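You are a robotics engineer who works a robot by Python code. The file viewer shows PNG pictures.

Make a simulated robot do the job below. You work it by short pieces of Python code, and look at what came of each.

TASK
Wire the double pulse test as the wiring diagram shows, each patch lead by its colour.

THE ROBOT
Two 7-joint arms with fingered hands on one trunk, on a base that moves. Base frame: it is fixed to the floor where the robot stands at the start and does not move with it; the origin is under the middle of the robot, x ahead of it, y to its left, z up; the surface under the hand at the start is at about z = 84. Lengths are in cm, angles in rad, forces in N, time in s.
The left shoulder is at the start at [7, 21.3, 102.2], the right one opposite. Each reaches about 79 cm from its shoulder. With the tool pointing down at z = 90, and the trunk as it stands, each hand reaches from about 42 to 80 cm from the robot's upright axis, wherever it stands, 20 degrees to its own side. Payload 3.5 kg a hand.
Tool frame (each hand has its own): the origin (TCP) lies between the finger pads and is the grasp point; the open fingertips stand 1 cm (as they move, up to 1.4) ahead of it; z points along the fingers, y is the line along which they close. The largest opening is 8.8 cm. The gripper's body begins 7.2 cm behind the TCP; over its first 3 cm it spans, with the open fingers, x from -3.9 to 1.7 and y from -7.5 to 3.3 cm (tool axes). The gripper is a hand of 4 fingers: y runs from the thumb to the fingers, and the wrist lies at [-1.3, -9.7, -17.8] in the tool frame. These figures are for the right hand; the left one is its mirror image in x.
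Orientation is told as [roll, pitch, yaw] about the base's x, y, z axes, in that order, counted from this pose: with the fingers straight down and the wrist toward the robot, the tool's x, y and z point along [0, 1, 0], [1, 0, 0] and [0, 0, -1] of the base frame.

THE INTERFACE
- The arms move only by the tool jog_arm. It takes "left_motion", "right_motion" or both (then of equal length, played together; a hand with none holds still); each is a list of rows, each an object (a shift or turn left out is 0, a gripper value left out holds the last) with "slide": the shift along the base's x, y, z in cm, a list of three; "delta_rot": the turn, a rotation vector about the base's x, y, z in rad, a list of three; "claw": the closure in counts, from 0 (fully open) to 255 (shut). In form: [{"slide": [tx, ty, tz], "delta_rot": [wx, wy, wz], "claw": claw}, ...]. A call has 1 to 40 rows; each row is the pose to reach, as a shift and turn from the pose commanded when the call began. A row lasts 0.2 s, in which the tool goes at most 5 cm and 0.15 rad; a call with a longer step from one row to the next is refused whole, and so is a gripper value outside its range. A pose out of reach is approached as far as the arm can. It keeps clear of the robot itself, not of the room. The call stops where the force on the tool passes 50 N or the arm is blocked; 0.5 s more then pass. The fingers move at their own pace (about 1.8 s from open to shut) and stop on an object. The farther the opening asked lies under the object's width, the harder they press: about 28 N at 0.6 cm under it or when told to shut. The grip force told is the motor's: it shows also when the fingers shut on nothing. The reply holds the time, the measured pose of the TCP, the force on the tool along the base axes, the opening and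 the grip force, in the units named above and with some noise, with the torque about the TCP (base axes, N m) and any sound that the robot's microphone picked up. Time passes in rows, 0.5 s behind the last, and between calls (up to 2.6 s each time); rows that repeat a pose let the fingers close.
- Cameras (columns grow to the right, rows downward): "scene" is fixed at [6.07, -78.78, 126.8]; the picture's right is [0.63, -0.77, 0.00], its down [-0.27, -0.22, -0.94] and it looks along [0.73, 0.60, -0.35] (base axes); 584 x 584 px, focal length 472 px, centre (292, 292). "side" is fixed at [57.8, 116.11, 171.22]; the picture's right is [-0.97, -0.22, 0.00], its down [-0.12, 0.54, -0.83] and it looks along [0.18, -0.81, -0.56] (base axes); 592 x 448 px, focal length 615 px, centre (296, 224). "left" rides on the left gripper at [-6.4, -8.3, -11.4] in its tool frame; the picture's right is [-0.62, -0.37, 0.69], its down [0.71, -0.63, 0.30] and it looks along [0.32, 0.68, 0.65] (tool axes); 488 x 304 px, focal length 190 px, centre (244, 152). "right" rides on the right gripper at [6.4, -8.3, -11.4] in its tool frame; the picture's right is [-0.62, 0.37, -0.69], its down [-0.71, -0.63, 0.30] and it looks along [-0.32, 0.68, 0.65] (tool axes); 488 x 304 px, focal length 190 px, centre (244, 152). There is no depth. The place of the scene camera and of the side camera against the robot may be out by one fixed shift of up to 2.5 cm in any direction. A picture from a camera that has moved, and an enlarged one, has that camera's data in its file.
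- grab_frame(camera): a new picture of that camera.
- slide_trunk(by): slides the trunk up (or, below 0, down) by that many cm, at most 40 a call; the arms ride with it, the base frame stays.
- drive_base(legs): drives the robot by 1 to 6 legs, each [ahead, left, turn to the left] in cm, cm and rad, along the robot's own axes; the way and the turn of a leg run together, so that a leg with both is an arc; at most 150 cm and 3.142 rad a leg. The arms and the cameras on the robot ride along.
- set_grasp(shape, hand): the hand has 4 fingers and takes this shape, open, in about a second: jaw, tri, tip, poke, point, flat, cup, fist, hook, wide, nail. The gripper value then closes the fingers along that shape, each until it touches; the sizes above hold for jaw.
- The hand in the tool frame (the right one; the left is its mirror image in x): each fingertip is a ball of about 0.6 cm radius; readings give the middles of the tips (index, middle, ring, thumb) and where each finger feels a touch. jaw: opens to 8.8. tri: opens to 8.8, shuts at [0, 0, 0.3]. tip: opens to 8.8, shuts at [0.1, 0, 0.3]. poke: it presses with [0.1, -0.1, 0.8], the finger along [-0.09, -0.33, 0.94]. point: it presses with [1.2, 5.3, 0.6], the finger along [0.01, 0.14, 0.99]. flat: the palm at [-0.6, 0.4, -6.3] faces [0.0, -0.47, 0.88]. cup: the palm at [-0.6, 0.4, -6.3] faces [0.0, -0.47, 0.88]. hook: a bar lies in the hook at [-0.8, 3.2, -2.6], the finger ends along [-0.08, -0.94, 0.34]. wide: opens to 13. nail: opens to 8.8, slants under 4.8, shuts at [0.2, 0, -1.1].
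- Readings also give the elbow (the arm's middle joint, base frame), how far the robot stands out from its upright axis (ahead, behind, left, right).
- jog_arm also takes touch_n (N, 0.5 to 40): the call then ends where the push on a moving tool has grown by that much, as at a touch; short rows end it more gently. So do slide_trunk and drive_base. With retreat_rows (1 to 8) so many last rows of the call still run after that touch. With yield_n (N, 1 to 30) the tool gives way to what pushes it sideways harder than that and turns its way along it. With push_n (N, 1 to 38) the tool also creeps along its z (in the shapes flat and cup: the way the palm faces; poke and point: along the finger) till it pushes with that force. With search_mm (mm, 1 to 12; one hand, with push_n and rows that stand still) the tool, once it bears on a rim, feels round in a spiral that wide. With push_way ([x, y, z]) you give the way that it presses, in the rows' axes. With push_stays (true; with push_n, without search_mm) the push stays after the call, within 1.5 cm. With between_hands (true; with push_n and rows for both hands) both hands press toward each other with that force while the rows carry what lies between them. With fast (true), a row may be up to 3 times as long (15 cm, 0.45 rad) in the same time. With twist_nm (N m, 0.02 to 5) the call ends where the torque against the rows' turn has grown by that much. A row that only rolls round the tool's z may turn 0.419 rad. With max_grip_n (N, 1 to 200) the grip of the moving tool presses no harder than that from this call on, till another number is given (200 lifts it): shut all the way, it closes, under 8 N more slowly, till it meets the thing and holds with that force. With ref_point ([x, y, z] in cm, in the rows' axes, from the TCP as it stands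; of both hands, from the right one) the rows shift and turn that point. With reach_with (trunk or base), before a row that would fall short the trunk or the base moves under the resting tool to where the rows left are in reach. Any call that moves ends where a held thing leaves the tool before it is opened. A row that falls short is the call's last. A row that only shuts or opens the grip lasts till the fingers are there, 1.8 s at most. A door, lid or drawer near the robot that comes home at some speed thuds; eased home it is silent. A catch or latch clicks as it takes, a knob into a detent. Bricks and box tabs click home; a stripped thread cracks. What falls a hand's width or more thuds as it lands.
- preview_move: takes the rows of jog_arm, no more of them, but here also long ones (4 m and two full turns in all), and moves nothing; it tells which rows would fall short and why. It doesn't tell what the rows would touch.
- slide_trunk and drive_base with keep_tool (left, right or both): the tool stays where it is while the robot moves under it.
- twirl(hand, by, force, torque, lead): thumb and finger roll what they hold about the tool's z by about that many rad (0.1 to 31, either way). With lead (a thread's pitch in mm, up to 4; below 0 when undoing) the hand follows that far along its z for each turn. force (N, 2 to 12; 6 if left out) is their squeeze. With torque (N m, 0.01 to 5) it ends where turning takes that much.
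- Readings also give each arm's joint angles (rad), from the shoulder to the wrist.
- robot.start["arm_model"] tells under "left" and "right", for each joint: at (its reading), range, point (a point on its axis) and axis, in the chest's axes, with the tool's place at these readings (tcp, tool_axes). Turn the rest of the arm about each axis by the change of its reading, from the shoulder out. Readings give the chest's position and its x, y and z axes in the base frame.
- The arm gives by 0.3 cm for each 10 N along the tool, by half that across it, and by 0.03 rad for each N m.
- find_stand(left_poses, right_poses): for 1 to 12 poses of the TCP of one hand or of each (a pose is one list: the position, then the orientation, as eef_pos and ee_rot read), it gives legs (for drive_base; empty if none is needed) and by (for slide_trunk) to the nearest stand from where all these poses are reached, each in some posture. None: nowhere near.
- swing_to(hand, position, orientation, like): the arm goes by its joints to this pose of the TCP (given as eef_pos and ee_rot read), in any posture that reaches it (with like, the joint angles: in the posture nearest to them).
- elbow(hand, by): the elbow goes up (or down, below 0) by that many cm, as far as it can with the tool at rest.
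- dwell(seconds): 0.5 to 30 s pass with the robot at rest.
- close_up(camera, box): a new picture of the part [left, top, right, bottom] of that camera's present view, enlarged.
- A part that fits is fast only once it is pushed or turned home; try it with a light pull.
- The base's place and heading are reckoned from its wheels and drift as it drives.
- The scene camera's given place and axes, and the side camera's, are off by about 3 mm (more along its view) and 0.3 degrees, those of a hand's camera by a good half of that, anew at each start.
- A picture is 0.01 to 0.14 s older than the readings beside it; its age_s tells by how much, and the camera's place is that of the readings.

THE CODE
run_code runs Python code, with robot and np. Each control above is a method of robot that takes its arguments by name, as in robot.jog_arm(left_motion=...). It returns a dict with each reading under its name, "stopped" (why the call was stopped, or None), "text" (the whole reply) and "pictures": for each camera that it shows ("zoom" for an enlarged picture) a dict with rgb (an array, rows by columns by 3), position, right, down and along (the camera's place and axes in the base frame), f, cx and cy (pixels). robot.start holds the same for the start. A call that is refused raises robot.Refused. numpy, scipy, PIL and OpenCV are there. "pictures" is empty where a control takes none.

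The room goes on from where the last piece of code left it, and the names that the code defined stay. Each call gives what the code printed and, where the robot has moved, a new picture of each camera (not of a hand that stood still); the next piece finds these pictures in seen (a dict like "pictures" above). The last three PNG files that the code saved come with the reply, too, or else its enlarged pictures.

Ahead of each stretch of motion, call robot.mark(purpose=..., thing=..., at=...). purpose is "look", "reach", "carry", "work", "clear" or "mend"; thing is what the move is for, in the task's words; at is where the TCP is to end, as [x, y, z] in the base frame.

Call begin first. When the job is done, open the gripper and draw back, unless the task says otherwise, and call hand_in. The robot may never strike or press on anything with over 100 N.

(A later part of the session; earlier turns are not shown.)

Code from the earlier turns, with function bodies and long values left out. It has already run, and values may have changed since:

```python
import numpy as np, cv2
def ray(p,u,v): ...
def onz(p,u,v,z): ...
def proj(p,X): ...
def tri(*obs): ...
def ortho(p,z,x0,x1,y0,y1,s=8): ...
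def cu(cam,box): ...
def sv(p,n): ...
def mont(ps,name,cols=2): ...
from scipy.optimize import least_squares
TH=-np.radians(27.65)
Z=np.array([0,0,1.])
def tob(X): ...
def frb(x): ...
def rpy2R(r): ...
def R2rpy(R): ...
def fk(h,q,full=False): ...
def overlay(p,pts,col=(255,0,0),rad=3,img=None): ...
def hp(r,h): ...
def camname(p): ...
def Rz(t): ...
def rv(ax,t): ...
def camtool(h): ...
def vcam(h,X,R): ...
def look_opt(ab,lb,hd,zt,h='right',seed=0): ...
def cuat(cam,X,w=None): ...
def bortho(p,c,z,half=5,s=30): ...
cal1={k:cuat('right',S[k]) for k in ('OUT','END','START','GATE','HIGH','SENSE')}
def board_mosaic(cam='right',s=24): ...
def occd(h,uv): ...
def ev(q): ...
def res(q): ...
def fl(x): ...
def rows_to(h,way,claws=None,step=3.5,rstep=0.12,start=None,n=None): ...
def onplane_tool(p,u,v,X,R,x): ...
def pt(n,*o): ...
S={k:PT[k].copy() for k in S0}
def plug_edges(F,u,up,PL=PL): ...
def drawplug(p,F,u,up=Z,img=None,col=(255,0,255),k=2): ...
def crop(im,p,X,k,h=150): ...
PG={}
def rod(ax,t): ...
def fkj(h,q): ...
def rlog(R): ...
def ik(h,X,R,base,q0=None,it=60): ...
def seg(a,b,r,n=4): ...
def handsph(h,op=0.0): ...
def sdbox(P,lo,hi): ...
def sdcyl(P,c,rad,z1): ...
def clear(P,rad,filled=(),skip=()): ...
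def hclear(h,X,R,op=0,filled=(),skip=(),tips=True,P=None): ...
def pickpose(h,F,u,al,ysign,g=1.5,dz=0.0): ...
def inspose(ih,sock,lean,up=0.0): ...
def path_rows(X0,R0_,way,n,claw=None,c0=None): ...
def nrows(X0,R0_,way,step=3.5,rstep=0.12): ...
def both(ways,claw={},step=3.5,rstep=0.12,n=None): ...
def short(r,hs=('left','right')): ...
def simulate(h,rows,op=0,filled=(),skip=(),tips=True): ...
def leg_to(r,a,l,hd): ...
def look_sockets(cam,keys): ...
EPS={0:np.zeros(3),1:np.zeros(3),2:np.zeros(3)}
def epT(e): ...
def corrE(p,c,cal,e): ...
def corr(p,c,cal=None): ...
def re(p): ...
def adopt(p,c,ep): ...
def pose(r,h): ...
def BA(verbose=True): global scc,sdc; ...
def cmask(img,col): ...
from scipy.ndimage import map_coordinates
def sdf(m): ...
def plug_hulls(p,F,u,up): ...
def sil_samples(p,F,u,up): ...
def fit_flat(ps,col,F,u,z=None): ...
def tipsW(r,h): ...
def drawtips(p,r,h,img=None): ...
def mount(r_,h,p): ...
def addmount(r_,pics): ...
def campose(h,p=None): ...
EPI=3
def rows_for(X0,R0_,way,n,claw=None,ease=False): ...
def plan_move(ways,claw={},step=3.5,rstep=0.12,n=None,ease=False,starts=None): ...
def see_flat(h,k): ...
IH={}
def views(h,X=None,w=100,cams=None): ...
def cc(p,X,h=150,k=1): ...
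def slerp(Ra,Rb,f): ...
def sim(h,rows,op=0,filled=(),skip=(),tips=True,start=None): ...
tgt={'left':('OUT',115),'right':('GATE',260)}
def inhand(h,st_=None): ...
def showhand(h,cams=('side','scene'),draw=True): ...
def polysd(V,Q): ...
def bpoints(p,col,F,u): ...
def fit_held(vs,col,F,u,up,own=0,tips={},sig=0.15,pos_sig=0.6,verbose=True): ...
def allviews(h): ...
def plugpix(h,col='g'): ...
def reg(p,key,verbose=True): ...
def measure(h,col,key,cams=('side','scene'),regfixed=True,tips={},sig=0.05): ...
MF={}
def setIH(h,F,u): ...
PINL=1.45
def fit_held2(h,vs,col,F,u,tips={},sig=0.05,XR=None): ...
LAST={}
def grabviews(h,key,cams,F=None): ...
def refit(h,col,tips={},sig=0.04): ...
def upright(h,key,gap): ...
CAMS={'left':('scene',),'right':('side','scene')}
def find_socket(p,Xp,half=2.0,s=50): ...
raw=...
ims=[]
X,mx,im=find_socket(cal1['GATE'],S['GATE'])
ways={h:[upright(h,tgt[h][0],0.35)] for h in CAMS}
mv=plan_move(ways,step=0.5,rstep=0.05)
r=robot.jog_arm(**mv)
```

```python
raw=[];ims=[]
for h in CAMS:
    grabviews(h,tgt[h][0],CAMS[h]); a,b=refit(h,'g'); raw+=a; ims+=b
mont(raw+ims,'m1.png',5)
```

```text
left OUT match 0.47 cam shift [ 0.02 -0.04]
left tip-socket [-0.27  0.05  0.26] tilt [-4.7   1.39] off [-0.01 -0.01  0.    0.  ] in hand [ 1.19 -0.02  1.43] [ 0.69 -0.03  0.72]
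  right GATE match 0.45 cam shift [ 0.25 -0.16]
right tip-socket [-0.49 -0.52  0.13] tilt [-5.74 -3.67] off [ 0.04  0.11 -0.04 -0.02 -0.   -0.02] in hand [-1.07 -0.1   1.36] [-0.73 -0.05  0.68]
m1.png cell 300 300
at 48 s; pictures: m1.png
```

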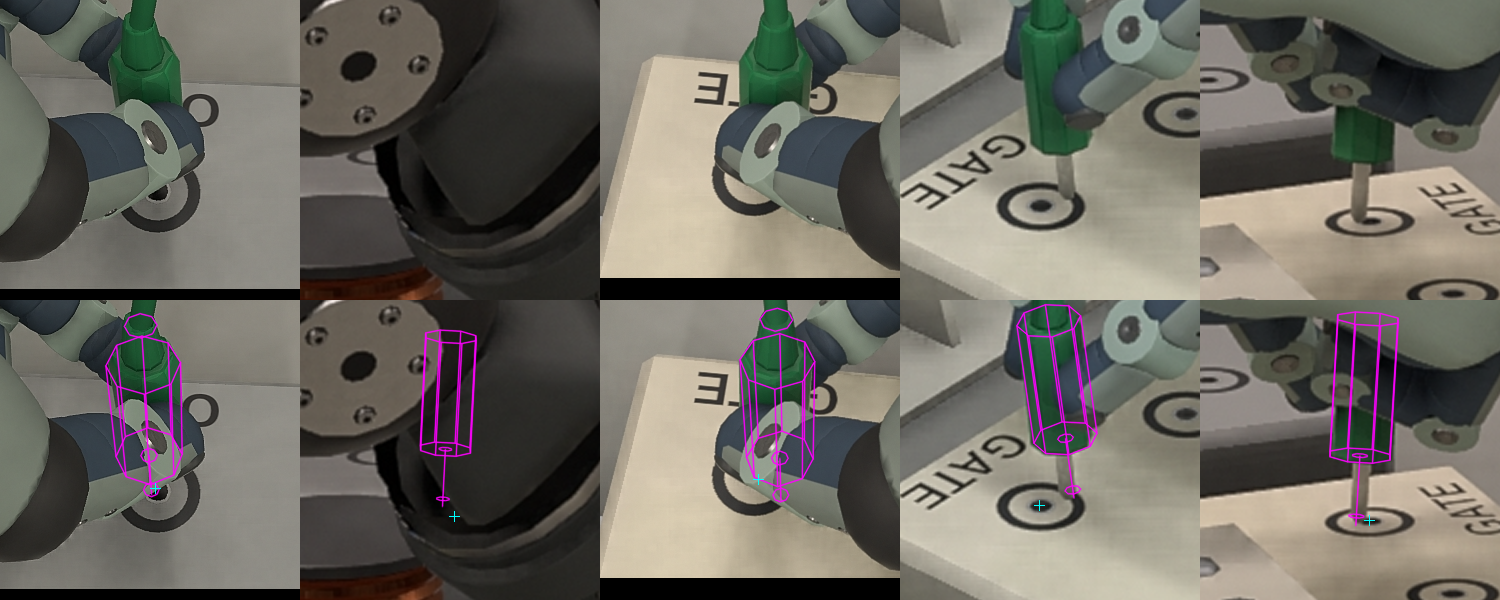

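```python
def down(d,n,lat=(0,0)): 
    Re=Rz(EPS[EPI][2]); v=Re.T@frb([lat[0],lat[1],0])
    return [{'slide':fl(v*min(1,(i+1)/2)-Z*d*(i+1)/n)} for i in range(n)]
robot.mark(purpose='work',thing='green plug into OUT',at=fl(campose('left')[0]-Z*1.8))
z0=campose('left')[0][2]
r=robot.jog_arm(left_motion=down(1.9,13),touch_n=5); short(r); print('sank',z0-campose('left')[0][2])
grabviews('left','OUT',('scene',)); a,b=refit('left','g'); mont(a+b,'m1.png',4)
```

```text
t 50.9 stopped: stopped in row 10 (left hand): the force on the tool changed by as much as was asked; the commanded pose now lies on the row's line, as far along as the tool got
  left [79.26 62.02 91.52] F [-0.36  0.04  1.6 ] w 0.76 grip 27.7 q [ 2.1   0.75  0.76  1.18  0.4  -0.23 -0.12] tips [-0.03, 0.87, 0.31] [-0.09, -0.9, 0.11]
  right [78.7  34.12 92.41] F [-0.41  0.35 -0.7 ] w 0.88 grip 12.5 q [ 2.11  0.02  0.72  1.16  0.36 -0.06  0.47] tips [0.17, 0.78, 0.27] [-0.05, -1.09, 0.13]
  > left_touch: [[-0.07, 0.75, 0.34], -, -, [-0.11, -0.46, 0.16]]
  > right_touch: [[0.09, 0.5, 0.37], -, -, [-0.01, -0.68, 0.15]]
  > left joints allow a turn about the tool's z of: [1.222, -0.873]
  > stopped in row 10 (left hand): the force on the tool changed by as much as was asked; the commanded pose now lies on the row's line, as far along as the tool got
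sank 0.9691508567406402
  left OUT match 0.36 cam shift [0.11 0.05]
left tip-socket [-0.3   0.11 -0.65] tilt [-5.53  1.17] off [-0.01 -0.01  0.    0.  ] in hand [ 1.13 -0.03  1.4 ] [ 0.7  -0.04  0.72]
m1.png cell 300 300
at 51 s; pictures: scene, left, side, m1.png
```

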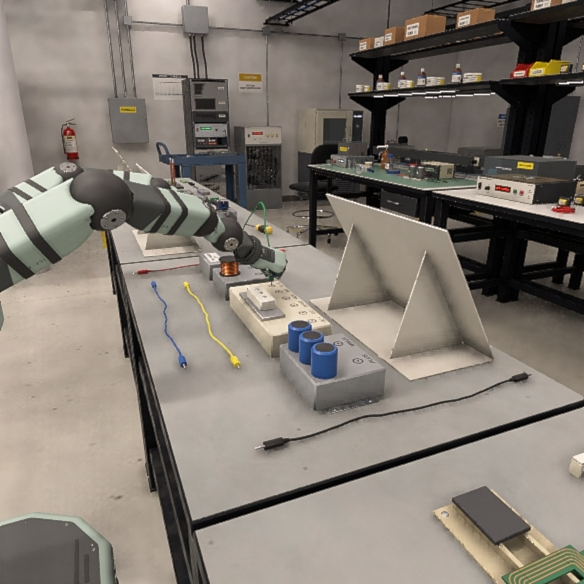

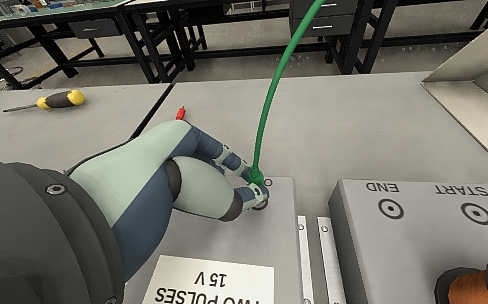

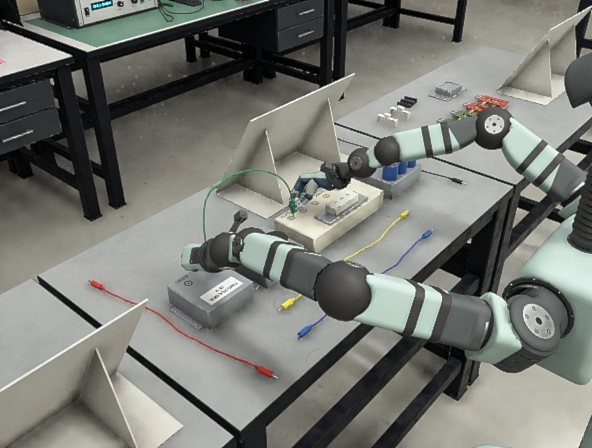

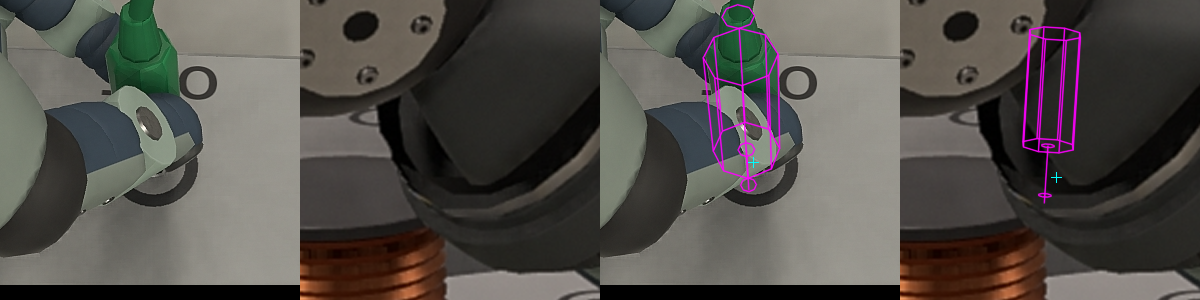

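```python
z0=campose('left')[0][2]
r=robot.jog_arm(left_motion=[{}]*6,push_n=14,push_way=[0,0,-1]); short(r); print('sank',z0-campose('left')[0][2],tob(campose('left')[0]))
grabviews('left','OUT',('scene',)); a,b=refit('left','g'); mont(a+b,'m1.png',4)
```

```text
t 52.7 stopped: None
  left [79.26 61.96 91.21] F [-2.19  0.09 12.  ] w 0.78 grip 27.8 q [ 2.09  0.76  0.76  1.19  0.38 -0.21 -0.12] tips [-0.03, 0.87, 0.31] [-0.09, -0.9, 0.11]
  right [78.6  34.   92.45] F [ 0.18 -0.13 -0.3 ] w 0.81 grip 12.8 q [ 2.11  0.02  0.72  1.16  0.36 -0.07  0.47] tips [0.17, 0.78, 0.27] [-0.05, -1.09, 0.13]
  > left_mean force: [-1.16, 0.93, 7.7]
  > left_touch: [[-0.06, 0.66, 0.14], -, -, [-0.14, -0.67, 0.2]]
  > right_mean force: [0.07, -0.21, -0.28]
  > right_touch: [[0.03, 0.53, 0.25], -, -, [-0.01, -0.68, 0.24]]
  > left joints allow a turn about the tool's z of: [1.222, -1.047]
sank 0.38465287517620084 [78.86 62.11 91.3 ]
  left OUT match 0 cam shift [0. 0.]
left tip-socket [-0.38  0.09 -0.82] tilt [-4.87  2.09] off [-0.01 -0.02  0.    0.  ] in hand [ 1.03 -0.03  1.24] [ 0.71 -0.04  0.71]
m1.png cell 300 300
at 53 s; pictures: scene, left, side, m1.png
```

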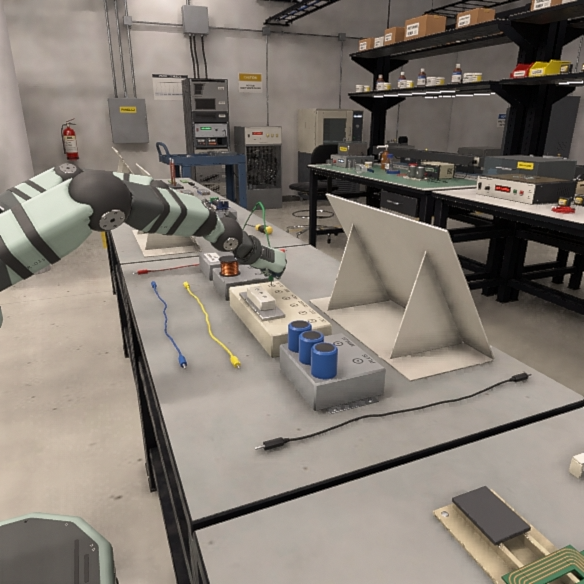

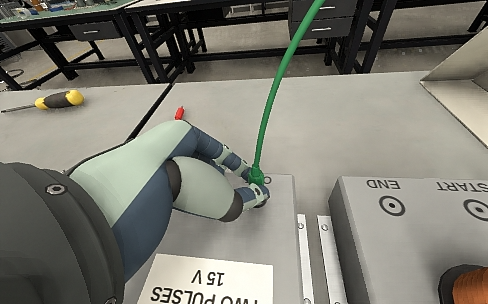

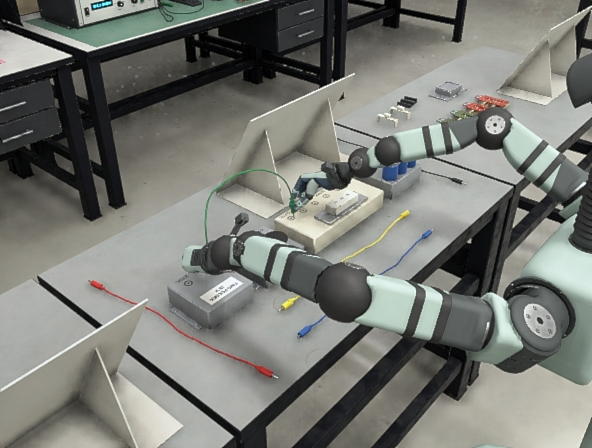

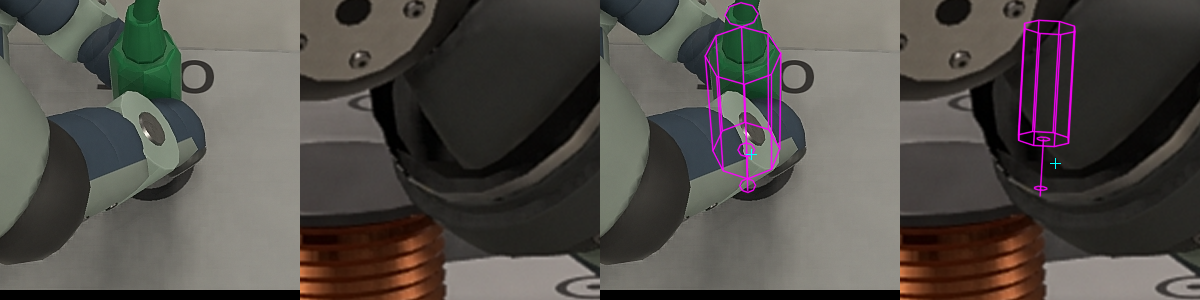

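```python
grabviews('right','GATE',CAMS['right']); a,b=refit('right','g'); mont(a+b,'m1.png',3)
```

```text
right GATE match 0.42 cam shift [ 0.05 -0.06]
right tip-socket [-0.3  -0.78  0.17] tilt [ 0.63 -6.08] off [ 0.02  0.09 -0.02 -0.    0.02 -0.03] in hand [-1.19  0.11  1.39] [-0.74  0.06  0.67]
m1.png cell 300 300
at 53 s; pictures: m1.png
```

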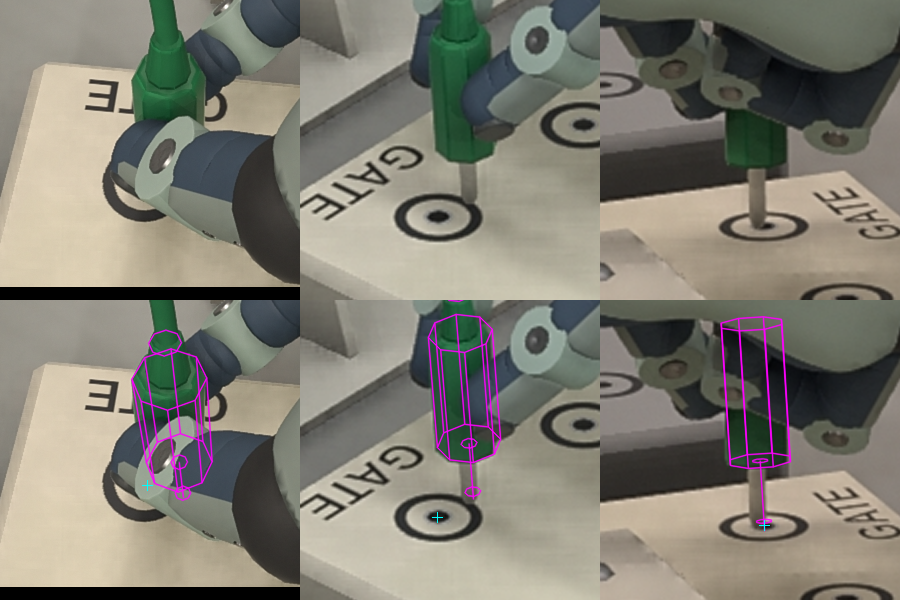

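```python
a,b=refit('right','g',{1:(171,206),2:(158,227)})
def insert_rows(h,key,depth=1.0,lift=0.35):
    X1,R1=upright(h,key,lift); X0,R0_=LAST[h]['XR']; Re=Rz(EPS[EPI][2]); rows=[]
    F,u=MF[h]; gap=(F+u*PINL-S[key])[2]
    n=max(2,int(np.ceil(max(np.linalg.norm(X1-X0)/0.45,np.linalg.norm(rlog(R1@R0_.T))/0.04))))
    for i in range(1,n+1):
        f=i/n; X=X0+(X1-X0)*f
        if gap<lift: X=X+Z*(lift-gap)*(min(1,2*f)-f)
        rows.append({'slide':fl(Re.T@(X-X0)),'delta_rot':fl(Re.T@rlog(R1@R0_.T)*f)})
    m=int(np.ceil((lift+depth)/0.15))
    for i in range(1,m+1): rows.append({'slide':fl(Re.T@(X1-X0)-Z*(lift+depth)*i/m),'delta_rot':rows[n-1]['delta_rot']})
    return rows,X1-Z*(lift+depth),X1[2]-lift
rows,Xe,zs=insert_rows('right','GATE',1.5); IH['right']=LAST['right']['IH']
robot.mark(purpose='work',thing='green plug into GATE',at=fl(Xe))
r=robot.jog_arm(right_motion=rows,touch_n=5); short(r); print('depth by hand',zs-campose('right')[0][2])
grabviews('right','GATE',CAMS['right']); a,b=refit('right','g'); mont(a+[cc(cuat('scene',S['OUT']),S['OUT']+Z,150,2)],'m1.png',4)
```

```text
right tip-socket [-0.37 -0.62  0.15] tilt [-0.2 -4. ] off [ 0.05  0.08 -0.01  0.03  0.01 -0.05] in hand [-1.13  0.03  1.47] [-0.72  0.04  0.69]
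t 56.5 stopped: stopped in row 15 (right hand): the force on the tool changed by as much as was asked; the commanded pose now lies on the row's line, as far along as the tool got
  left [79.21 61.94 91.29] F [-2.87  0.3   4.9 ] w 0.75 grip 28.5 q [ 2.09  0.76  0.76  1.19  0.38 -0.22 -0.12] tips [-0.03, 0.87, 0.31] [-0.04, -0.93, 0.25]
  right [79.05 34.39 91.32] F [-1.14 -1.05  2.2 ] w 0.66 grip 28.3 q [ 2.06  0.04  0.73  1.16  0.3  -0.02  0.48] tips [0.17, 0.78, 0.27] [0.04, -1.03, 0.21]
  > left_touch: [[-0.1, 0.62, 0.22], -, -, [-0.01, -0.58, 0.18]]
  > right_touch: [[0.06, 0.6, 0.28], -, -, [0.12, -0.6, 0.23]]
  > right joints allow a turn about the tool's z of: [0.873, -1.222]
  > stopped in row 15 (right hand): the force on the tool changed by as much as was asked; the commanded pose now lies on the row's line, as far along as the tool got
depth by hand 1.0054101448835695
  right GATE match 0.38 cam shift [ 0.17 -0.09]
right tip-socket [ 0.1  -0.1  -0.81] tilt [-1.24 -1.98] off [ 0.02  0.01 -0.    0.01  0.   -0.01] in hand [-1.02  0.08  1.31] [-0.74  0.03  0.67]
m1.png cell 300 300
at 56 s; pictures: scene, right, side, m1.png
```

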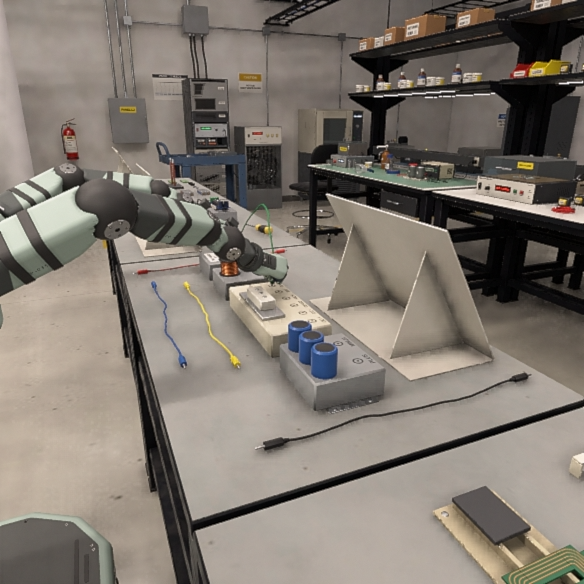

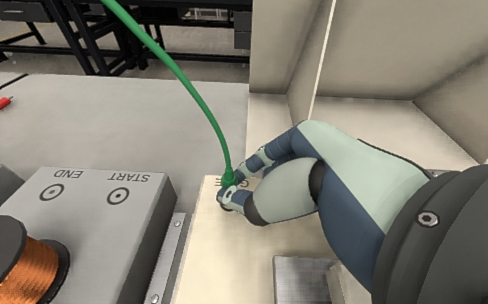

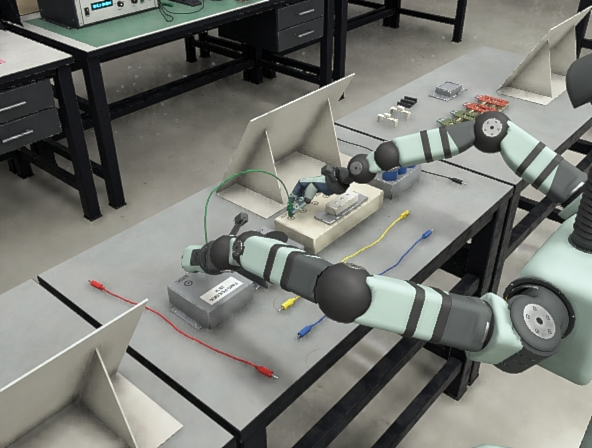

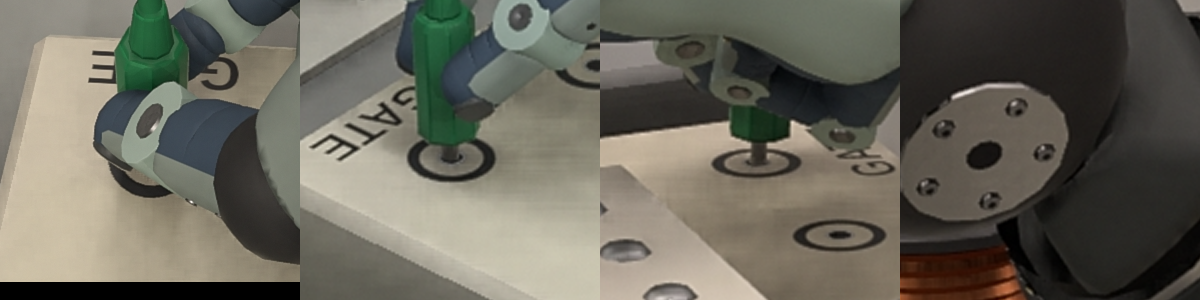

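```python
z0=campose('right')[0][2]
r=robot.jog_arm(right_motion=[{}]*7,push_n=20,push_way=[0,0,-1]); short(r); print('sank',z0-campose('right')[0][2],tob(campose('right')[0]))
IH['right']=LAST['right']['IH']; grabviews('right','GATE',CAMS['right']); a,b=refit('right','g'); mont(a,'m1.png',4)
```

```text
t 58.2 stopped: None
  left [79.15 61.95 91.33] F [-0.26 -0.59  2.3 ] w 0.72 grip 28.4 q [ 2.08  0.75  0.76  1.18  0.37 -0.22 -0.12] tips [-0.03, 0.87, 0.31] [-0.04, -0.93, 0.25]
  right [78.99 34.36 90.85] F [-1.59 -0.84 16.6 ] w 0.79 grip 27.8 q [2.04 0.05 0.73 1.16 0.28 0.01 0.47] tips [0.09, 0.69, 0.22] [0.33, -1.03, 0.21]
  > left_mean force: [-1.14, 0.21, 2.86]
  > left_touch: [[-0.09, 0.54, 0.28], -, -, [-0.11, -0.61, 0.18]]
  > right_mean force: [-1.78, -0.34, 13.65]
  > right_touch: [[0.09, 0.45, 0.25], -, -, [0.32, -0.71, 0.27]]
  > right joints allow a turn about the tool's z of: [0.873, -1.222]
sank 0.5657474656082115 [78.79 34.58 90.78]
  right GATE match 0.44 cam shift [0.31 0.08]
right tip-socket [ 0.02 -0.24 -1.2 ] tilt [-3.06 -3.47] off [-0.03  0.04  0.   -0.02 -0.   -0.  ] in hand [-1.   -0.07  1.08] [-0.78 -0.    0.63]
m1.png cell 300 300
at 58 s; pictures: scene, right, side, m1.png
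```

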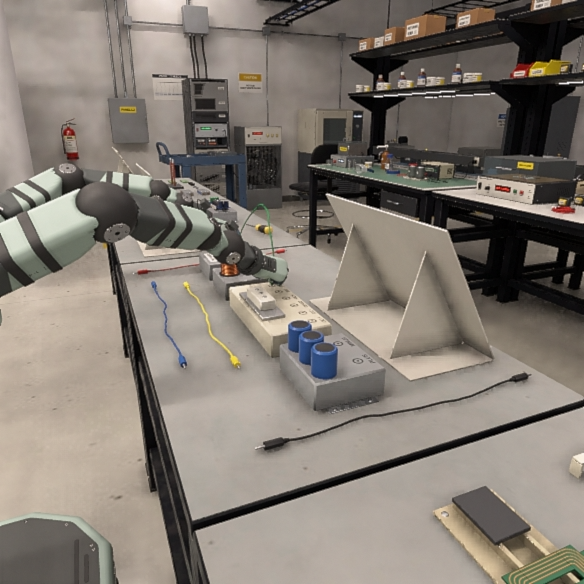

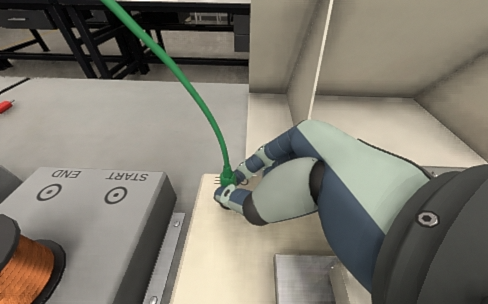

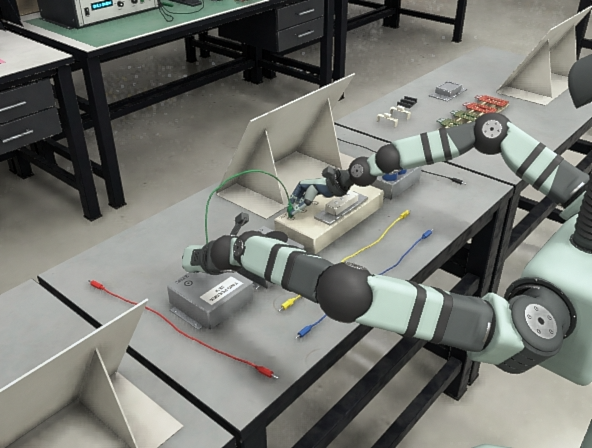

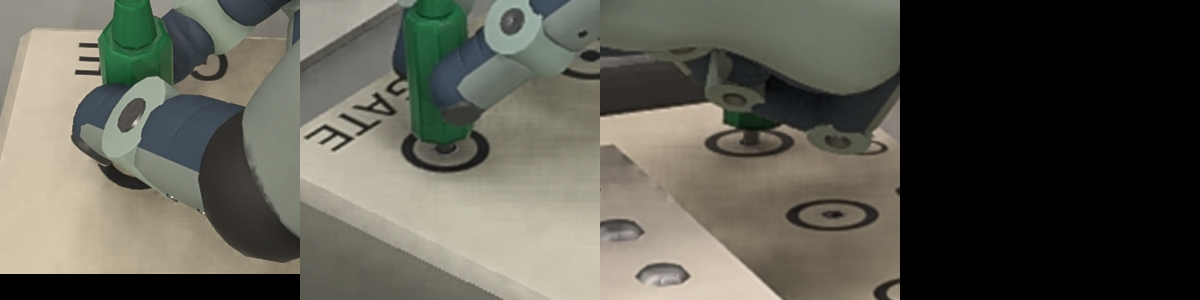

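```python
z0=campose('right')[0][2]
r=robot.jog_arm(right_motion=[{}]*10,push_n=24,push_way=[0,0,-1]); short(r); print('sank',z0-campose('right')[0][2],tob(campose('right')[0]))
def gapviews(key,cams=('side','scene'),k=3,h=150):
    return [cc(cuat(c,S[key]),S[key]+Z*0.9,h,k) for c in cams]
mont(gapviews('GATE')+[cc(cuat('right',S['GATE']+Z*2,90),S['GATE']+Z*2)],'m1.png',3)
```

```text
t 60.4 stopped: None
  left [79.13 61.93 91.32] F [-0.95  0.52  2.5 ] w 0.74 grip 27.7 q [ 2.08  0.75  0.76  1.18  0.37 -0.22 -0.12] tips [-0.03, 0.87, 0.31] [-0.04, -0.93, 0.25]
  right [79.1  34.22 90.09] F [-1.69 -2.81 22.  ] w 0.92 grip 27.9 q [2.02 0.05 0.72 1.16 0.27 0.02 0.47] tips [0.13, 0.55, 0.25] [0.6, -1.1, 0.22]
  > left_mean force: [-0.44, -0.04, 2.7]
  > left_touch: [[-0.1, 0.71, 0.32], -, -, [-0.02, -0.52, 0.22]]
  > right_mean force: [-3.02, -1.36, 20.15]
  > right_touch: [[0.22, 0.33, 0.21], -, -, [0.64, -0.82, 0.18]]
  > right joints allow a turn about the tool's z of: [0.873, -1.222]
  > heard: snap
sank 0.7537760530785533 [78.82 34.66 90.02]
m1.png cell 300 300
at 60 s; pictures: scene, right, side, m1.png
```

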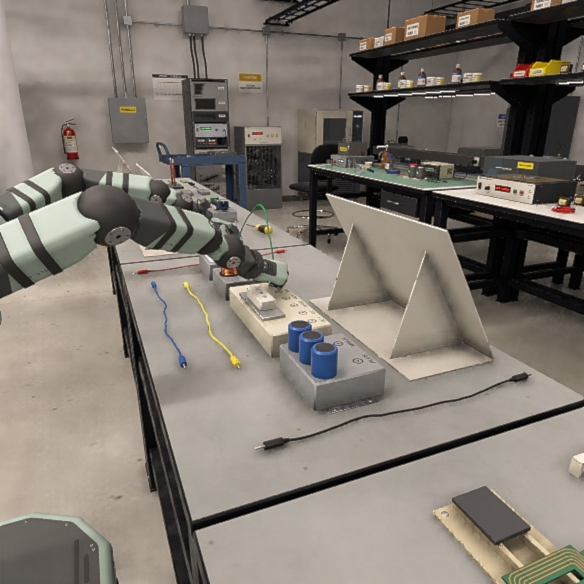

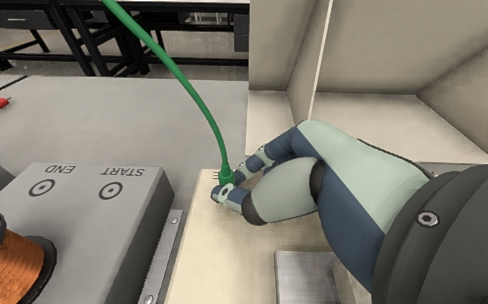

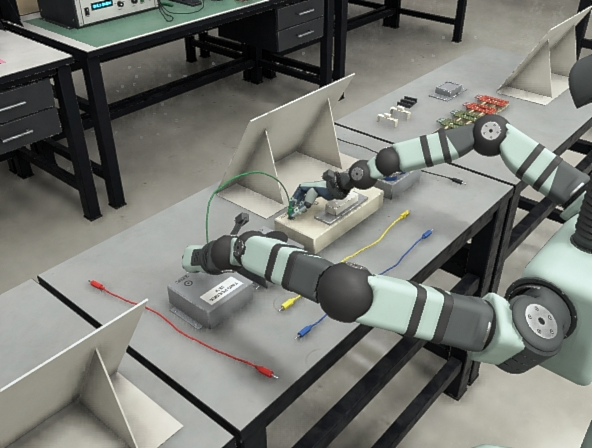

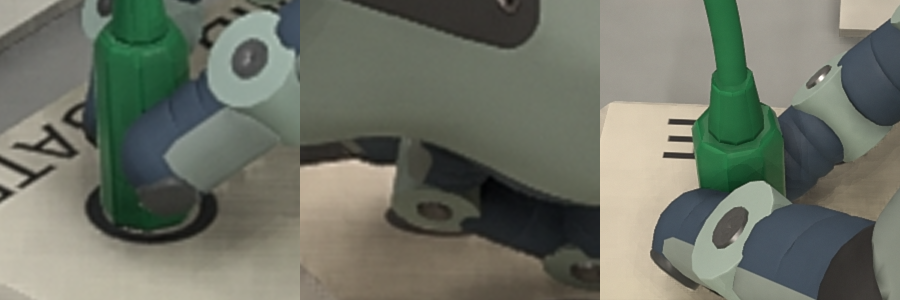

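```python
z0=campose('left')[0][2]
robot.mark(purpose='work',thing='green plug into OUT',at=fl(campose('left')[0]-Z*0.9))
r=robot.jog_arm(left_motion=[{}]*11,push_n=24,push_way=[0,0,-1]); short(r); print('sank',z0-campose('left')[0][2],tob(campose('left')[0]))
mont([cc(cuat('left',S['OUT']+Z*2,90),S['OUT']+Z*2)],'m1.png',1)
```

```text
t 62.8 stopped: None
  left [79.21 62.09 90.24] F [-1.96  4.17 21.7 ] w 0.87 grip 27.9 q [ 2.05  0.76  0.76  1.18  0.32 -0.19 -0.13] tips [-0.04, 0.82, 0.2] [-0.5, -1.05, 0.22]
  right [79.05 34.23 90.12] F [ 1.42 -1.85 21.  ] w 0.92 grip 27.7 q [2.02 0.05 0.72 1.15 0.27 0.02 0.47] tips [0.06, 0.61, 0.25] [0.6, -1.1, 0.22]
  > left_mean force: [-1.01, 3.0, 16.56]
  > left_touch: [[-0.18, 0.49, 0.22], -, -, [-0.44, -0.57, 0.19]]
  > right_mean force: [-0.55, -2.01, 20.61]
  > right_touch: [[0.21, 0.46, 0.13], -, -, [0.63, -0.75, 0.18]]
  > left joints allow a turn about the tool's z of: [1.222, -0.873]
  > heard: snap
sank 1.197458234576942 [78.69 62.32 90.17]
m1.png cell 300 300
at 63 s; pictures: scene, left, side, m1.png
```

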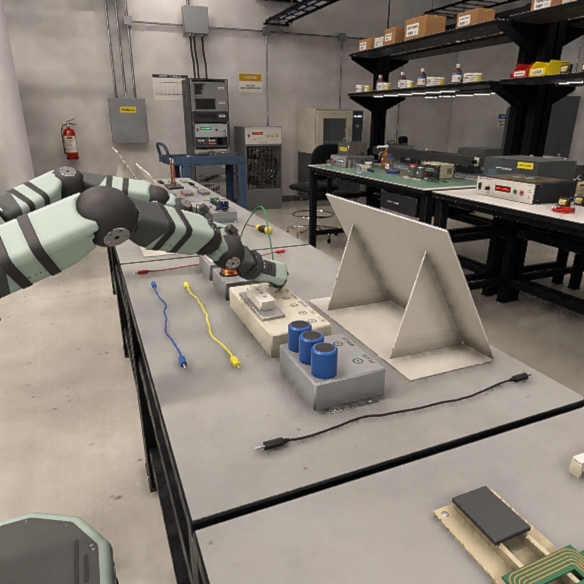

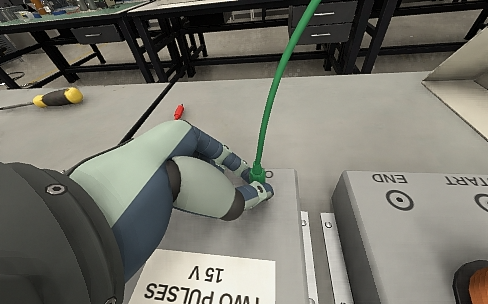

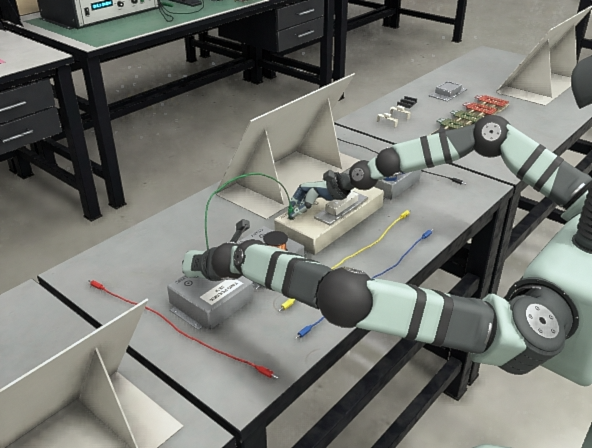

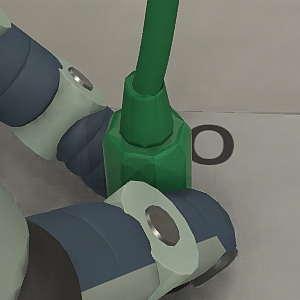

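```python
print(r['left_fingertips'],r['right_fingertips'])
def arch(k1,k2,da=0.0,Lc=42.5,n=40):
    p1,p2=tob(S[k1]),tob(S[k2]); d=abs(p2[1]-p1[1]); s=(np.arange(200)+.5)/200
    def shape(c): th=np.pi/2*(1-2*s)+c*np.sin(2*np.pi*s); return np.cumsum(np.cos(th))*Lc/200,np.cumsum(np.sin(th))*Lc/200
    cs=np.linspace(-0.8,1.2,101); c=cs[np.argmin([abs(shape(c)[0][-1]-d) for c in cs])]; x,z=shape(c); x=np.r_[0,x];z=np.r_[0,z]
    P=np.stack([p1[0]+da*z/z.max(),p1[1]+x*np.sign(p2[1]-p1[1]),p1[2]+3.8+z],1); return P[::200//n]
def handsph(h,op=0.0):
    s=[]; o=op
    s+=seg((0,-1.0-o,0.2),(0,-1.8-o*.7,-1.5),0.62,3)+seg((0,-1.8-o*.7,-1.5),(0,-2.3-o*.4,-4.2),0.78)+seg((0,-2.3-o*.4,-4.6),(-0.2,-2.8,-7),1.25,3)
    s+=seg((0.1,0.9+o,0.3),(0.2,1.8+o*.8,-1.0),0.6,3)+seg((0.2,1.8+o*.8,-1.0),(0.4,2.7+o*.5,-3),0.72,3)+seg((0.4,2.7+o*.5,-3),(0.6,2.5,-7),0.78)
    for x,dz,tp in((-0.8,0,(-0.78,-0.32,-3.95)),(-2.25,-0.3,(-2.1,-0.65,-4.6))):
        s+=seg((x-.2,2.6,-7.2),(x,2.6,-2.6+dz),0.75,5)+seg((x,2.6,-2.6+dz),(x+.05,0.25,-2.5+dz),0.72,3)+seg((x,0.25,-2.5+dz),tp,0.58,3)
    for x in(0.5,-1.1,-2.5): s+=seg((x,2,-7.8),(x,-3,-9.8),1.35)
    s+=[[-1.3,-4.9,-11.5,4.0],[-1.3,-9.7,-17.8,4.3],[6.7,-8.9,-12,1.9]]+seg((2,-6.5,-11.5),(6,-8.5,-12),0.8)
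    s=np.array(s)
    if h=='left': s[:,0]*=-1
    return s
def softclear(h,X,R,arcs,op=0,P=None):
    s=handsph(h,op); W=X+s[:,:3]@R.T; rad=s[:,3]
    if P is not None: W=np.vstack([W]+[P[4]+(P[3]-P[4])*t for t in np.linspace(0,1,6)]); rad=np.concatenate([rad,[4.2]+[5.3]*5])
    if not len(arcs): return 99
    C=np.vstack(arcs); return float((np.linalg.norm(tob(W)[:,None]-C[None],axis=2)-rad[:,None]-0.2).min())
def base_now():
    C=tob(r['chest position']); return (C[0],C[1],np.arctan2(r['chest axes'][0][1],r['chest axes'][0][0])-TH,C[2])
def table(h,k,ys,key,fil,arcs,leans,opts,base=None):
    for ald,g in opts:
        X,R,ih=pickpose(h,*PG[k],np.radians(ald),ys,g=g); q,e,m,P=ik(h,X,R,base or base_now(),it=40); o=[]
        for ln in leans:
            X2,R2=inspose(ih,S[key],ln,up=-0.5); q2,e2,m2,P2=ik(h,X2,R2,base or base_now(),it=40); c=hclear(h,X2,R2,0.2,fil,tips=False)
            o.append(f"{ln}:{c[0]:.1f}{c[1][:3]}/{softclear(h,X2,R2,arcs,0.2,P2):.1f}{'' if e2<0.3 else '!'}")
        print(h,k,key,ald,g,'pick',round(hclear(h,X,R,0.7,tips=False)[0],1),round(m-e,2),' '.join(o))
aG,aY,aB=arch('GATE','OUT'),arch('MID','END'),arch('HIGH','START')
opts=[(46,1.7),(50,2.1),(55,2.1)]
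print('Y then B')
table('left','yL',-1,'END',('OUT',),[aG],range(100,151,10),opts); table('right','yR',1,'MID',('GATE',),[aG],range(230,281,10),opts)
table('left','bL',-1,'START',('END',),[aG,aY],[45,60,75,90,120,128,135,142,150,160],opts); table('right','bR',1,'HIGH',('MID',),[aG,aY],range(230,281,10),opts)
print('B then Y')
table('left','bL',-1,'START',(),[aG],range(70,131,10),opts)
table('right','yR',1,'MID',('GATE','HIGH'),[aG,aB],range(150,211,10),opts,(14,52,0,102))
```

```text
[[-0.04, 0.82, 0.2], [0.78, -0.17, -4.96], [2.13, -0.46, -5.65], [-0.5, -1.05, 0.22]] [[0.06, 0.61, 0.25], [-0.75, -0.19, -4.91], [-2.06, -0.32, -5.49], [0.6, -1.1, 0.22]]
Y then B
left yL END 46 1.7 pick 0.7 0.29 100:1.2box/1.6 110:1.2box/1.7 120:1.2box/2.4 130:1.0coi/3.5 140:0.4coi/4.4 150:-0.1coi/5.2
left yL END 50 2.1 pick 0.6 0.26 100:1.9box/1.7 110:1.9box/1.8 120:1.8coi/2.4 130:1.2coi/3.4 140:0.7coi/4.1 150:0.3coi/4.9
left yL END 55 2.1 pick 0.3 0.19 100:2.1box/1.9 110:2.1box/2.0 120:1.8coi/2.5 130:1.3coi/3.4 140:0.9coi/4.1 150:0.6coi/3.8
right yR MID 46 1.7 pick 0.7 0.24 230:0.9mod/4.0 240:1.0mod/4.2 250:1.2mod/4.3 260:1.2box/4.5 270:1.2box/4.6 280:1.2box/4.4
right yR MID 50 2.1 pick 0.6 0.18 230:1.3mod/3.8 240:1.6mod/4.0 250:1.7mod/4.1 260:1.9box/4.3 270:1.9box/4.4 280:1.9box/4.2
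right yR MID 55 2.1 pick 0.3 0.11 230:1.6mod/3.8 240:1.9mod/3.9 250:2.0mod/4.1 260:2.1box/4.3 270:2.1box/4.4 280:2.1box/4.2
left bL START 46 1.7 pick 0.7 0.26 45:0.1END/-0.8! 60:-0.2END/-1.4! 75:-0.0END/-0.8 90:0.0END/-1.1 120:-0.9END/-0.6 128:-0.5coi/0.1 135:-0.5coi/0.6 142:-0.8coi/1.0 150:-0.9coi/1.4 160:-0.8coi/1.8
left bL START 50 2.1 pick 0.6 0.28 45:0.5END/-0.9! 60:0.5END/-1.2! 75:0.1END/-1.1 90:0.2END/-0.9 120:-1.0END/-0.7 128:-0.3END/-0.0 135:-0.4coi/0.6 142:-0.7coi/1.0 150:-0.7coi/1.5 160:-0.5coi/1.8
left bL START 55 2.1 pick 0.5 0.21 45:0.8END/-1.2! 60:0.9END/-0.7! 75:0.3END/-1.0 90:0.4END/-1.1 120:-0.6END/-0.6 128:-0.2END/-0.0 135:-0.2coi/0.5 142:-0.4coi/1.0 150:-0.4coi/1.4 160:-0.2coi/1.9
right bR HIGH 46 1.7 pick 0.7 0.1 230:0.8mod/4.0 240:0.9mod/4.1 250:1.2mod/4.3 260:1.2box/4.5 270:1.2box/4.5 280:1.2box/4.4
right bR HIGH 50 2.1 pick 0.6 0.03 230:1.2mod/3.8 240:1.5mod/3.9 250:1.7mod/4.1 260:1.9box/4.3 270:1.9box/4.4 280:1.9box/4.2
right bR HIGH 55 2.1 pick 0.5 -0.17 230:1.6mod/3.7 240:1.8mod/3.9 250:1.9mod/4.1 260:2.1box/4.3 270:2.1box/4.4 280:2.1box/4.2
B then Y
left bL START 46 1.7 pick 0.7 0.26 70:1.2box/0.5! 80:1.1coi/2.1 90:0.5coi/3.5 100:-0.1coi/5.1 110:-0.4coi/6.6 120:-0.6coi/7.6 130:-0.5coi/7.2
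left bL START 50 2.1 pick 0.6 0.28 70:1.9box/0.8! 80:1.3coi/1.9 90:0.7coi/3.3 100:0.3coi/4.7 110:0.1coi/6.0 120:0.1coi/7.0 130:-0.1coi/6.5
left bL START 55 2.1 pick 0.5 0.21 70:1.9coi/1.0 80:1.3coi/2.0 90:0.9coi/3.2 100:0.6coi/4.4 110:0.5coi/5.5 120:0.4coi/6.4 130:0.0coi/5.7
right yR MID 46 1.7 pick 0.7 0.37 150:0.1GAT/-0.8! 160:0.3mod/-1.3 170:-0.5mod/0.2 180:-0.3mod/1.7 190:-0.3mod/1.1 200:0.1HIG/0.6 210:-0.2HIG/0.2
right yR MID 50 2.1 pick 0.6 0.35 150:0.3GAT/-0.5! 160:0.3mod/-1.0 170:-0.2mod/-0.4 180:-0.0mod/1.0 190:0.4mod/1.1 200:0.1HIG/0.6 210:-0.2HIG/0.4
right yR MID 55 2.1 pick 0.3 0.34 150:0.3GAT/-0.7! 160:0.4mod/-0.1 170:0.2mod/-0.7 180:0.3mod/0.1 190:0.5HIG/0.9 200:0.1HIG/0.6 210:-0.1HIG/0.3
at 63 s; pictures: none, as the robot has not moved
```

```python
Xr,Rr_=campose('right'); Xl_,Rl_=campose('left')
a_=cuat('scene',Xr+Rr_@[-1,0,-4.5]); b_=cuat('side',Xr+Rr_@[0,0,-4.5]); c_=cuat('side',Xl_+Rl_@[0,0,-4.5])
def drawsph(p,h,X,R,op=0,sel=None):
    im=p['rgb'].copy()
    for s in handsph(h,op):
        if s[3]>1.5: continue
        W=X+R@s[:3]; u,v=proj(p,W); rad=s[3]*p['f']/((W-p['position'])@p['along']); cv2.circle(im,(int(u*16),int(v*16)),int(rad*16),(255,0,0),1,cv2.LINE_AA,4)
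    return im
mont([a_,b_],'m1.png')
print(proj(a_,np.array([Xr+Rr_@t for t in r['right_fingertips']])),proj(b_,np.array([Xr+Rr_@t for t in r['right_fingertips']])))
```

```text
m1.png cell 592 584
[[303.2  316.67]
 [286.88 281.57]
 [284.3  306.44]
 [260.66 304.16]] [[214.83 307.87]
 [315.49 226.65]
 [344.64 231.36]
 [228.34 320.51]]
at 63 s; pictures: m1.png
```

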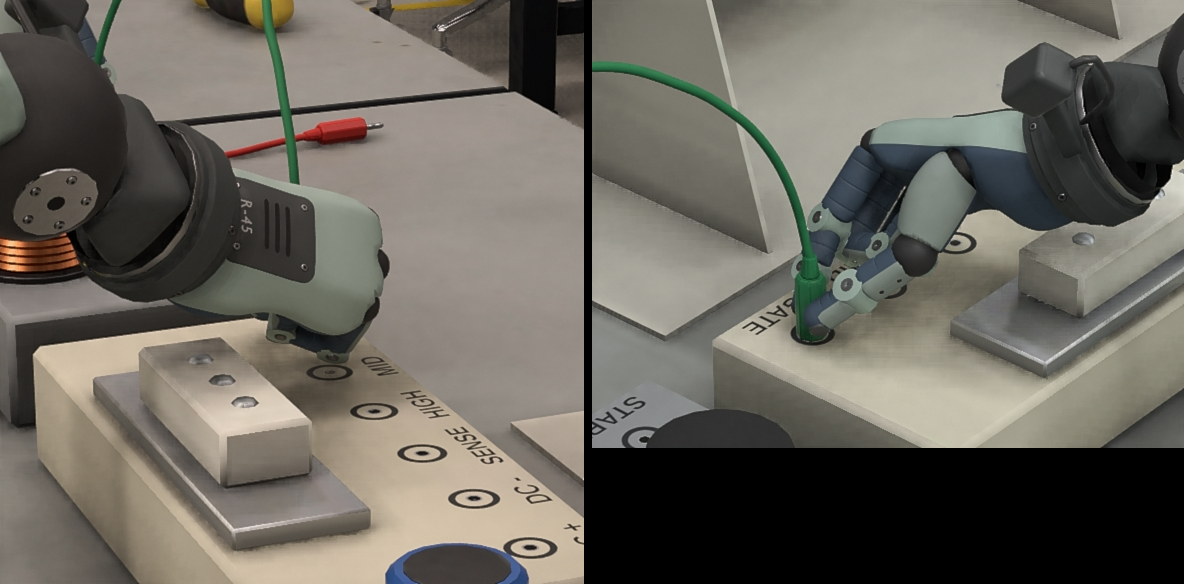

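```python
sh=S['GATE']-frb([78.82,34.66,0])*0-S['GATE']
print('PIP',onplane_tool(a_,335,355,Xr,Rr_,-3.0),'DIP',onplane_tool(a_,277,334,Xr,Rr_,-2.9),'MCP',onplane_tool(a_,373,305,Xr,Rr_,-2.7))
print('iPIP',onplane_tool(b_,818-592,216,Xr,Rr_,1.1),'iDIP',onplane_tool(b_,806-592,266,Xr,Rr_,0.9),'thIP',onplane_tool(b_,847-592,285,Xr,Rr_,1.1),'thMCP',onplane_tool(b_,918-592,255,Xr,Rr_,0.2),'mDIP',onplane_tool(b_,877-592,244,Xr,Rr_,0))
print('tool z',tob(Rr_[:,2]),'y',tob(Rr_[:,1]))
```

```text
PIP [-3.    1.7  -2.97] DIP [-2.9  -0.59 -4.79] MCP [-2.7   2.97 -7.05]
iPIP [ 1.1   2.43 -2.95] iDIP [ 0.9   1.31 -1.07] thIP [ 1.1  -1.57 -1.6 ] thMCP [ 0.2  -2.76 -4.34] mDIP [ 0.   -0.23 -3.6 ]
tool z [ 0.23  0.7  -0.68] y [ 0.94 -0.33 -0.02]
at 63 s; pictures: none, as the robot has not moved
```

```python
def handsph(h,op=0.0):
    s=[]; o=op; f=min(1,op/1.2); mix=lambda a,b:np.array(a)*(1-f)+np.array(b)*f
    s+=seg((0,-1.0-o,0.2),(0,-1.6-o*.8,-1.55),0.62,3)+seg((0,-1.6-o*.8,-1.55),(0,-2.5-o*.3,-4.3),0.76)+seg((0,-2.5-o*.3,-4.6),(-0.2,-2.8,-7),1.25,3)
    s+=seg((0.1,0.9+o,0.3),(0.2,1.45+o*.9,-1.05),0.6,3)+seg((0.2,1.45+o*.9,-1.05),(0.4,2.45+o*.5,-3),0.72,3)+seg((0.4,2.45+o*.5,-3),(0.6,2.7,-7),0.78)
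    for x,pip,dip,tp in((-1.0,mix((-.8,1.6,-2.8),(-.8,2.2,-2.6)),mix((-.75,-.25,-3.7),(-.75,0.1,-2.8)),mix((-.75,-.2,-4.9),(-.78,-.32,-3.95))),(-2.5,mix((-2.3,1.7,-3.1),(-2.3,2.3,-2.9)),mix((-2.2,-.4,-4.3),(-2.2,0,-3.3)),mix((-2.1,-.3,-5.55),(-2.1,-.65,-4.6)))):
        s+=seg((x,2.8,-7.1),pip,0.75,5)+seg(pip,dip,0.72,3)+seg(dip,tp,0.58,3)
    for x in(0.5,-1.1,-2.5): s+=seg((x,2,-7.8),(x,-3,-9.8),1.35)
    s+=[[-1.3,-4.9,-11.5,3.8],[-1.3,-9.7,-17.8,4.3],[6.7,-8.9,-12,1.9]]+seg((2,-6.5,-11.5),(6,-8.5,-12),0.8)
    s=np.array(s)
    if h=='left': s[:,0]*=-1
    return s
def table(h,k,ys,key,fil,arcs,leans,opts,base=None):
    for ald,g in opts:
        X,R,ih=pickpose(h,*PG[k],np.radians(ald),ys,g=g); q,e,m,P=ik(h,X,R,base or base_now(),it=40); o=[]
        for ln in leans:
            X2,R2=inspose(ih,S[key],ln,up=-0.5); q2,e2,m2,P2=ik(h,X2,R2,base or base_now(),it=50); c=hclear(h,X2,R2,0.0,fil,tips=False)
            o.append(f"{ln}:{c[0]:.1f}{c[1][:3]}/{softclear(h,X2,R2,arcs,0.0,P2):.1f}{'' if e2<0.3 else '!'}")
        print(h,k,key,ald,g,'pick',round(hclear(h,X,R,0.7,tips=False)[0],1),round(m-e,2),' '.join(o))
opts=[(48,2.0),(54,2.0)]
print('Y then B')
table('left','bL',-1,'START',('END',),[aG,aY],[60,75,90,105,120,128,135,142,150,160],opts)
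print('B then Y')
table('left','bL',-1,'START',(),[aG],range(70,131,10),opts)
table('left','yL',-1,'END',('START','OUT'),[aG,aB],range(90,141,10),opts)
for b in[(9,31,0,102),(14,40,0,102),(14,46,0,102),(14,52,0,102),(14,40,0.4,102)]:
    print(b); table('right','yR',1,'MID',('GATE','HIGH'),[aG,aB],range(170,221,8),opts,b)
```

```text
Y then B
left bL START 48 2.0 pick 0.7 0.28 60:0.2END/-1.2! 75:0.0END/-0.8 90:-0.6END/-1.0 105:-0.6END/-0.8 120:-0.6END/-0.7 128:-0.1coi/-0.1 135:-0.4coi/0.5 142:-0.8coi/1.0 150:-0.9coi/1.6 160:-0.9coi/2.2
left bL START 54 2.0 pick 0.6 0.23 60:0.7END/-0.8! 75:0.3END/-1.2 90:-0.0END/-1.0 105:-0.5END/-0.9 120:-0.6END/-0.8 128:0.1END/-0.0 135:-0.2coi/0.4 142:-0.5coi/0.8 150:-0.6coi/1.4 160:-0.5coi/2.1
B then Y
left bL START 48 2.0 pick 0.7 0.28 70:1.8box/0.7! 80:1.1coi/2.2 90:0.5coi/3.6 100:0.1coi/5.0 110:-0.1coi/6.4 120:-0.2coi/7.3 130:-0.1coi/6.8
left bL START 54 2.0 pick 0.6 0.23 70:1.7coi/1.1 80:1.2coi/2.2 90:0.7coi/3.5 100:0.4coi/4.7 110:0.3coi/5.9 120:0.3coi/6.5 130:0.1coi/5.9
left yL END 48 2.0 pick 0.7 0.29 90:1.8box/0.9 100:1.8box/1.6 110:1.9OUT/1.8 120:1.7coi/2.4 130:1.0coi/3.5 140:0.5coi/4.2
left yL END 54 2.0 pick 0.5 0.21 90:2.0box/1.0 100:2.0box/1.9 110:2.0box/2.0 120:1.6coi/2.5 130:1.1coi/3.4 140:0.7coi/4.1
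(9, 31, 0, 102)
right yR MID 48 2.0 pick 0.7 0.21 170:0.2mod/-0.2! 178:-0.3mod/1.1! 186:-0.1mod/1.6! 194:0.3mod/1.2! 202:0.2mod/0.9 210:0.1HIG/0.6 218:0.0HIG/0.1
right yR MID 54 2.0 pick 0.5 0.13 170:0.4mod/-0.8! 178:0.2mod/-0.0! 186:0.3mod/1.0! 194:0.6mod/1.1! 202:0.4HIG/0.9! 210:0.2HIG/0.5 218:0.2HIG/0.1
(14, 40, 0, 102)
right yR MID 48 2.0 pick 0.7 0.31 170:0.2mod/-0.2! 178:-0.3mod/1.1! 186:-0.1mod/1.6 194:0.3mod/1.2 202:0.2mod/0.9 210:0.1HIG/0.6 218:0.0HIG/0.1
right yR MID 54 2.0 pick 0.5 0.28 170:0.4mod/-0.8! 178:0.2mod/-0.0! 186:0.3mod/1.0 194:0.6mod/1.1 202:0.4HIG/0.9 210:0.2HIG/0.5 218:0.2HIG/0.1
(14, 46, 0, 102)
right yR MID 48 2.0 pick 0.7 0.33 170:0.2mod/-0.2 178:-0.3mod/1.1 186:-0.1mod/1.6 194:0.3mod/1.2 202:0.2mod/0.9 210:0.1HIG/0.6 218:0.0HIG/0.1
right yR MID 54 2.0 pick 0.5 0.32 170:0.4mod/-0.8! 178:0.2mod/-0.0 186:0.3mod/1.0 194:0.6mod/1.1 202:0.4HIG/0.9 210:0.2HIG/0.5 218:0.2HIG/0.1
(14, 52, 0, 102)
right yR MID 48 2.0 pick 0.7 0.35 170:0.2mod/-0.2 178:-0.3mod/1.1 186:-0.1mod/1.6 194:0.3mod/1.2 202:0.2mod/0.9 210:0.1HIG/0.6 218:0.0HIG/0.1
right yR MID 54 2.0 pick 0.5 0.34 170:0.4mod/-0.8 178:0.2mod/-0.0 186:0.3mod/1.0 194:0.6mod/1.1 202:0.4HIG/0.9 210:0.2HIG/0.5 218:0.2HIG/0.1
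(14, 40, 0.4, 102)
right yR MID 48 2.0 pick 0.7 0.02 170:0.2mod/-0.2 178:-0.3mod/1.1 186:-0.1mod/1.6 194:0.3mod/1.2 202:0.2mod/0.9 210:0.1HIG/0.6 218:0.0HIG/0.1
right yR MID 54 2.0 pick 0.5 0.03 170:0.4mod/-0.8 178:0.2mod/-0.0 186:0.3mod/1.0 194:0.6mod/1.1 202:0.4HIG/0.9 210:0.2HIG/0.5 218:0.2HIG/0.1
at 63 s; pictures: none, as the robot has not moved
```

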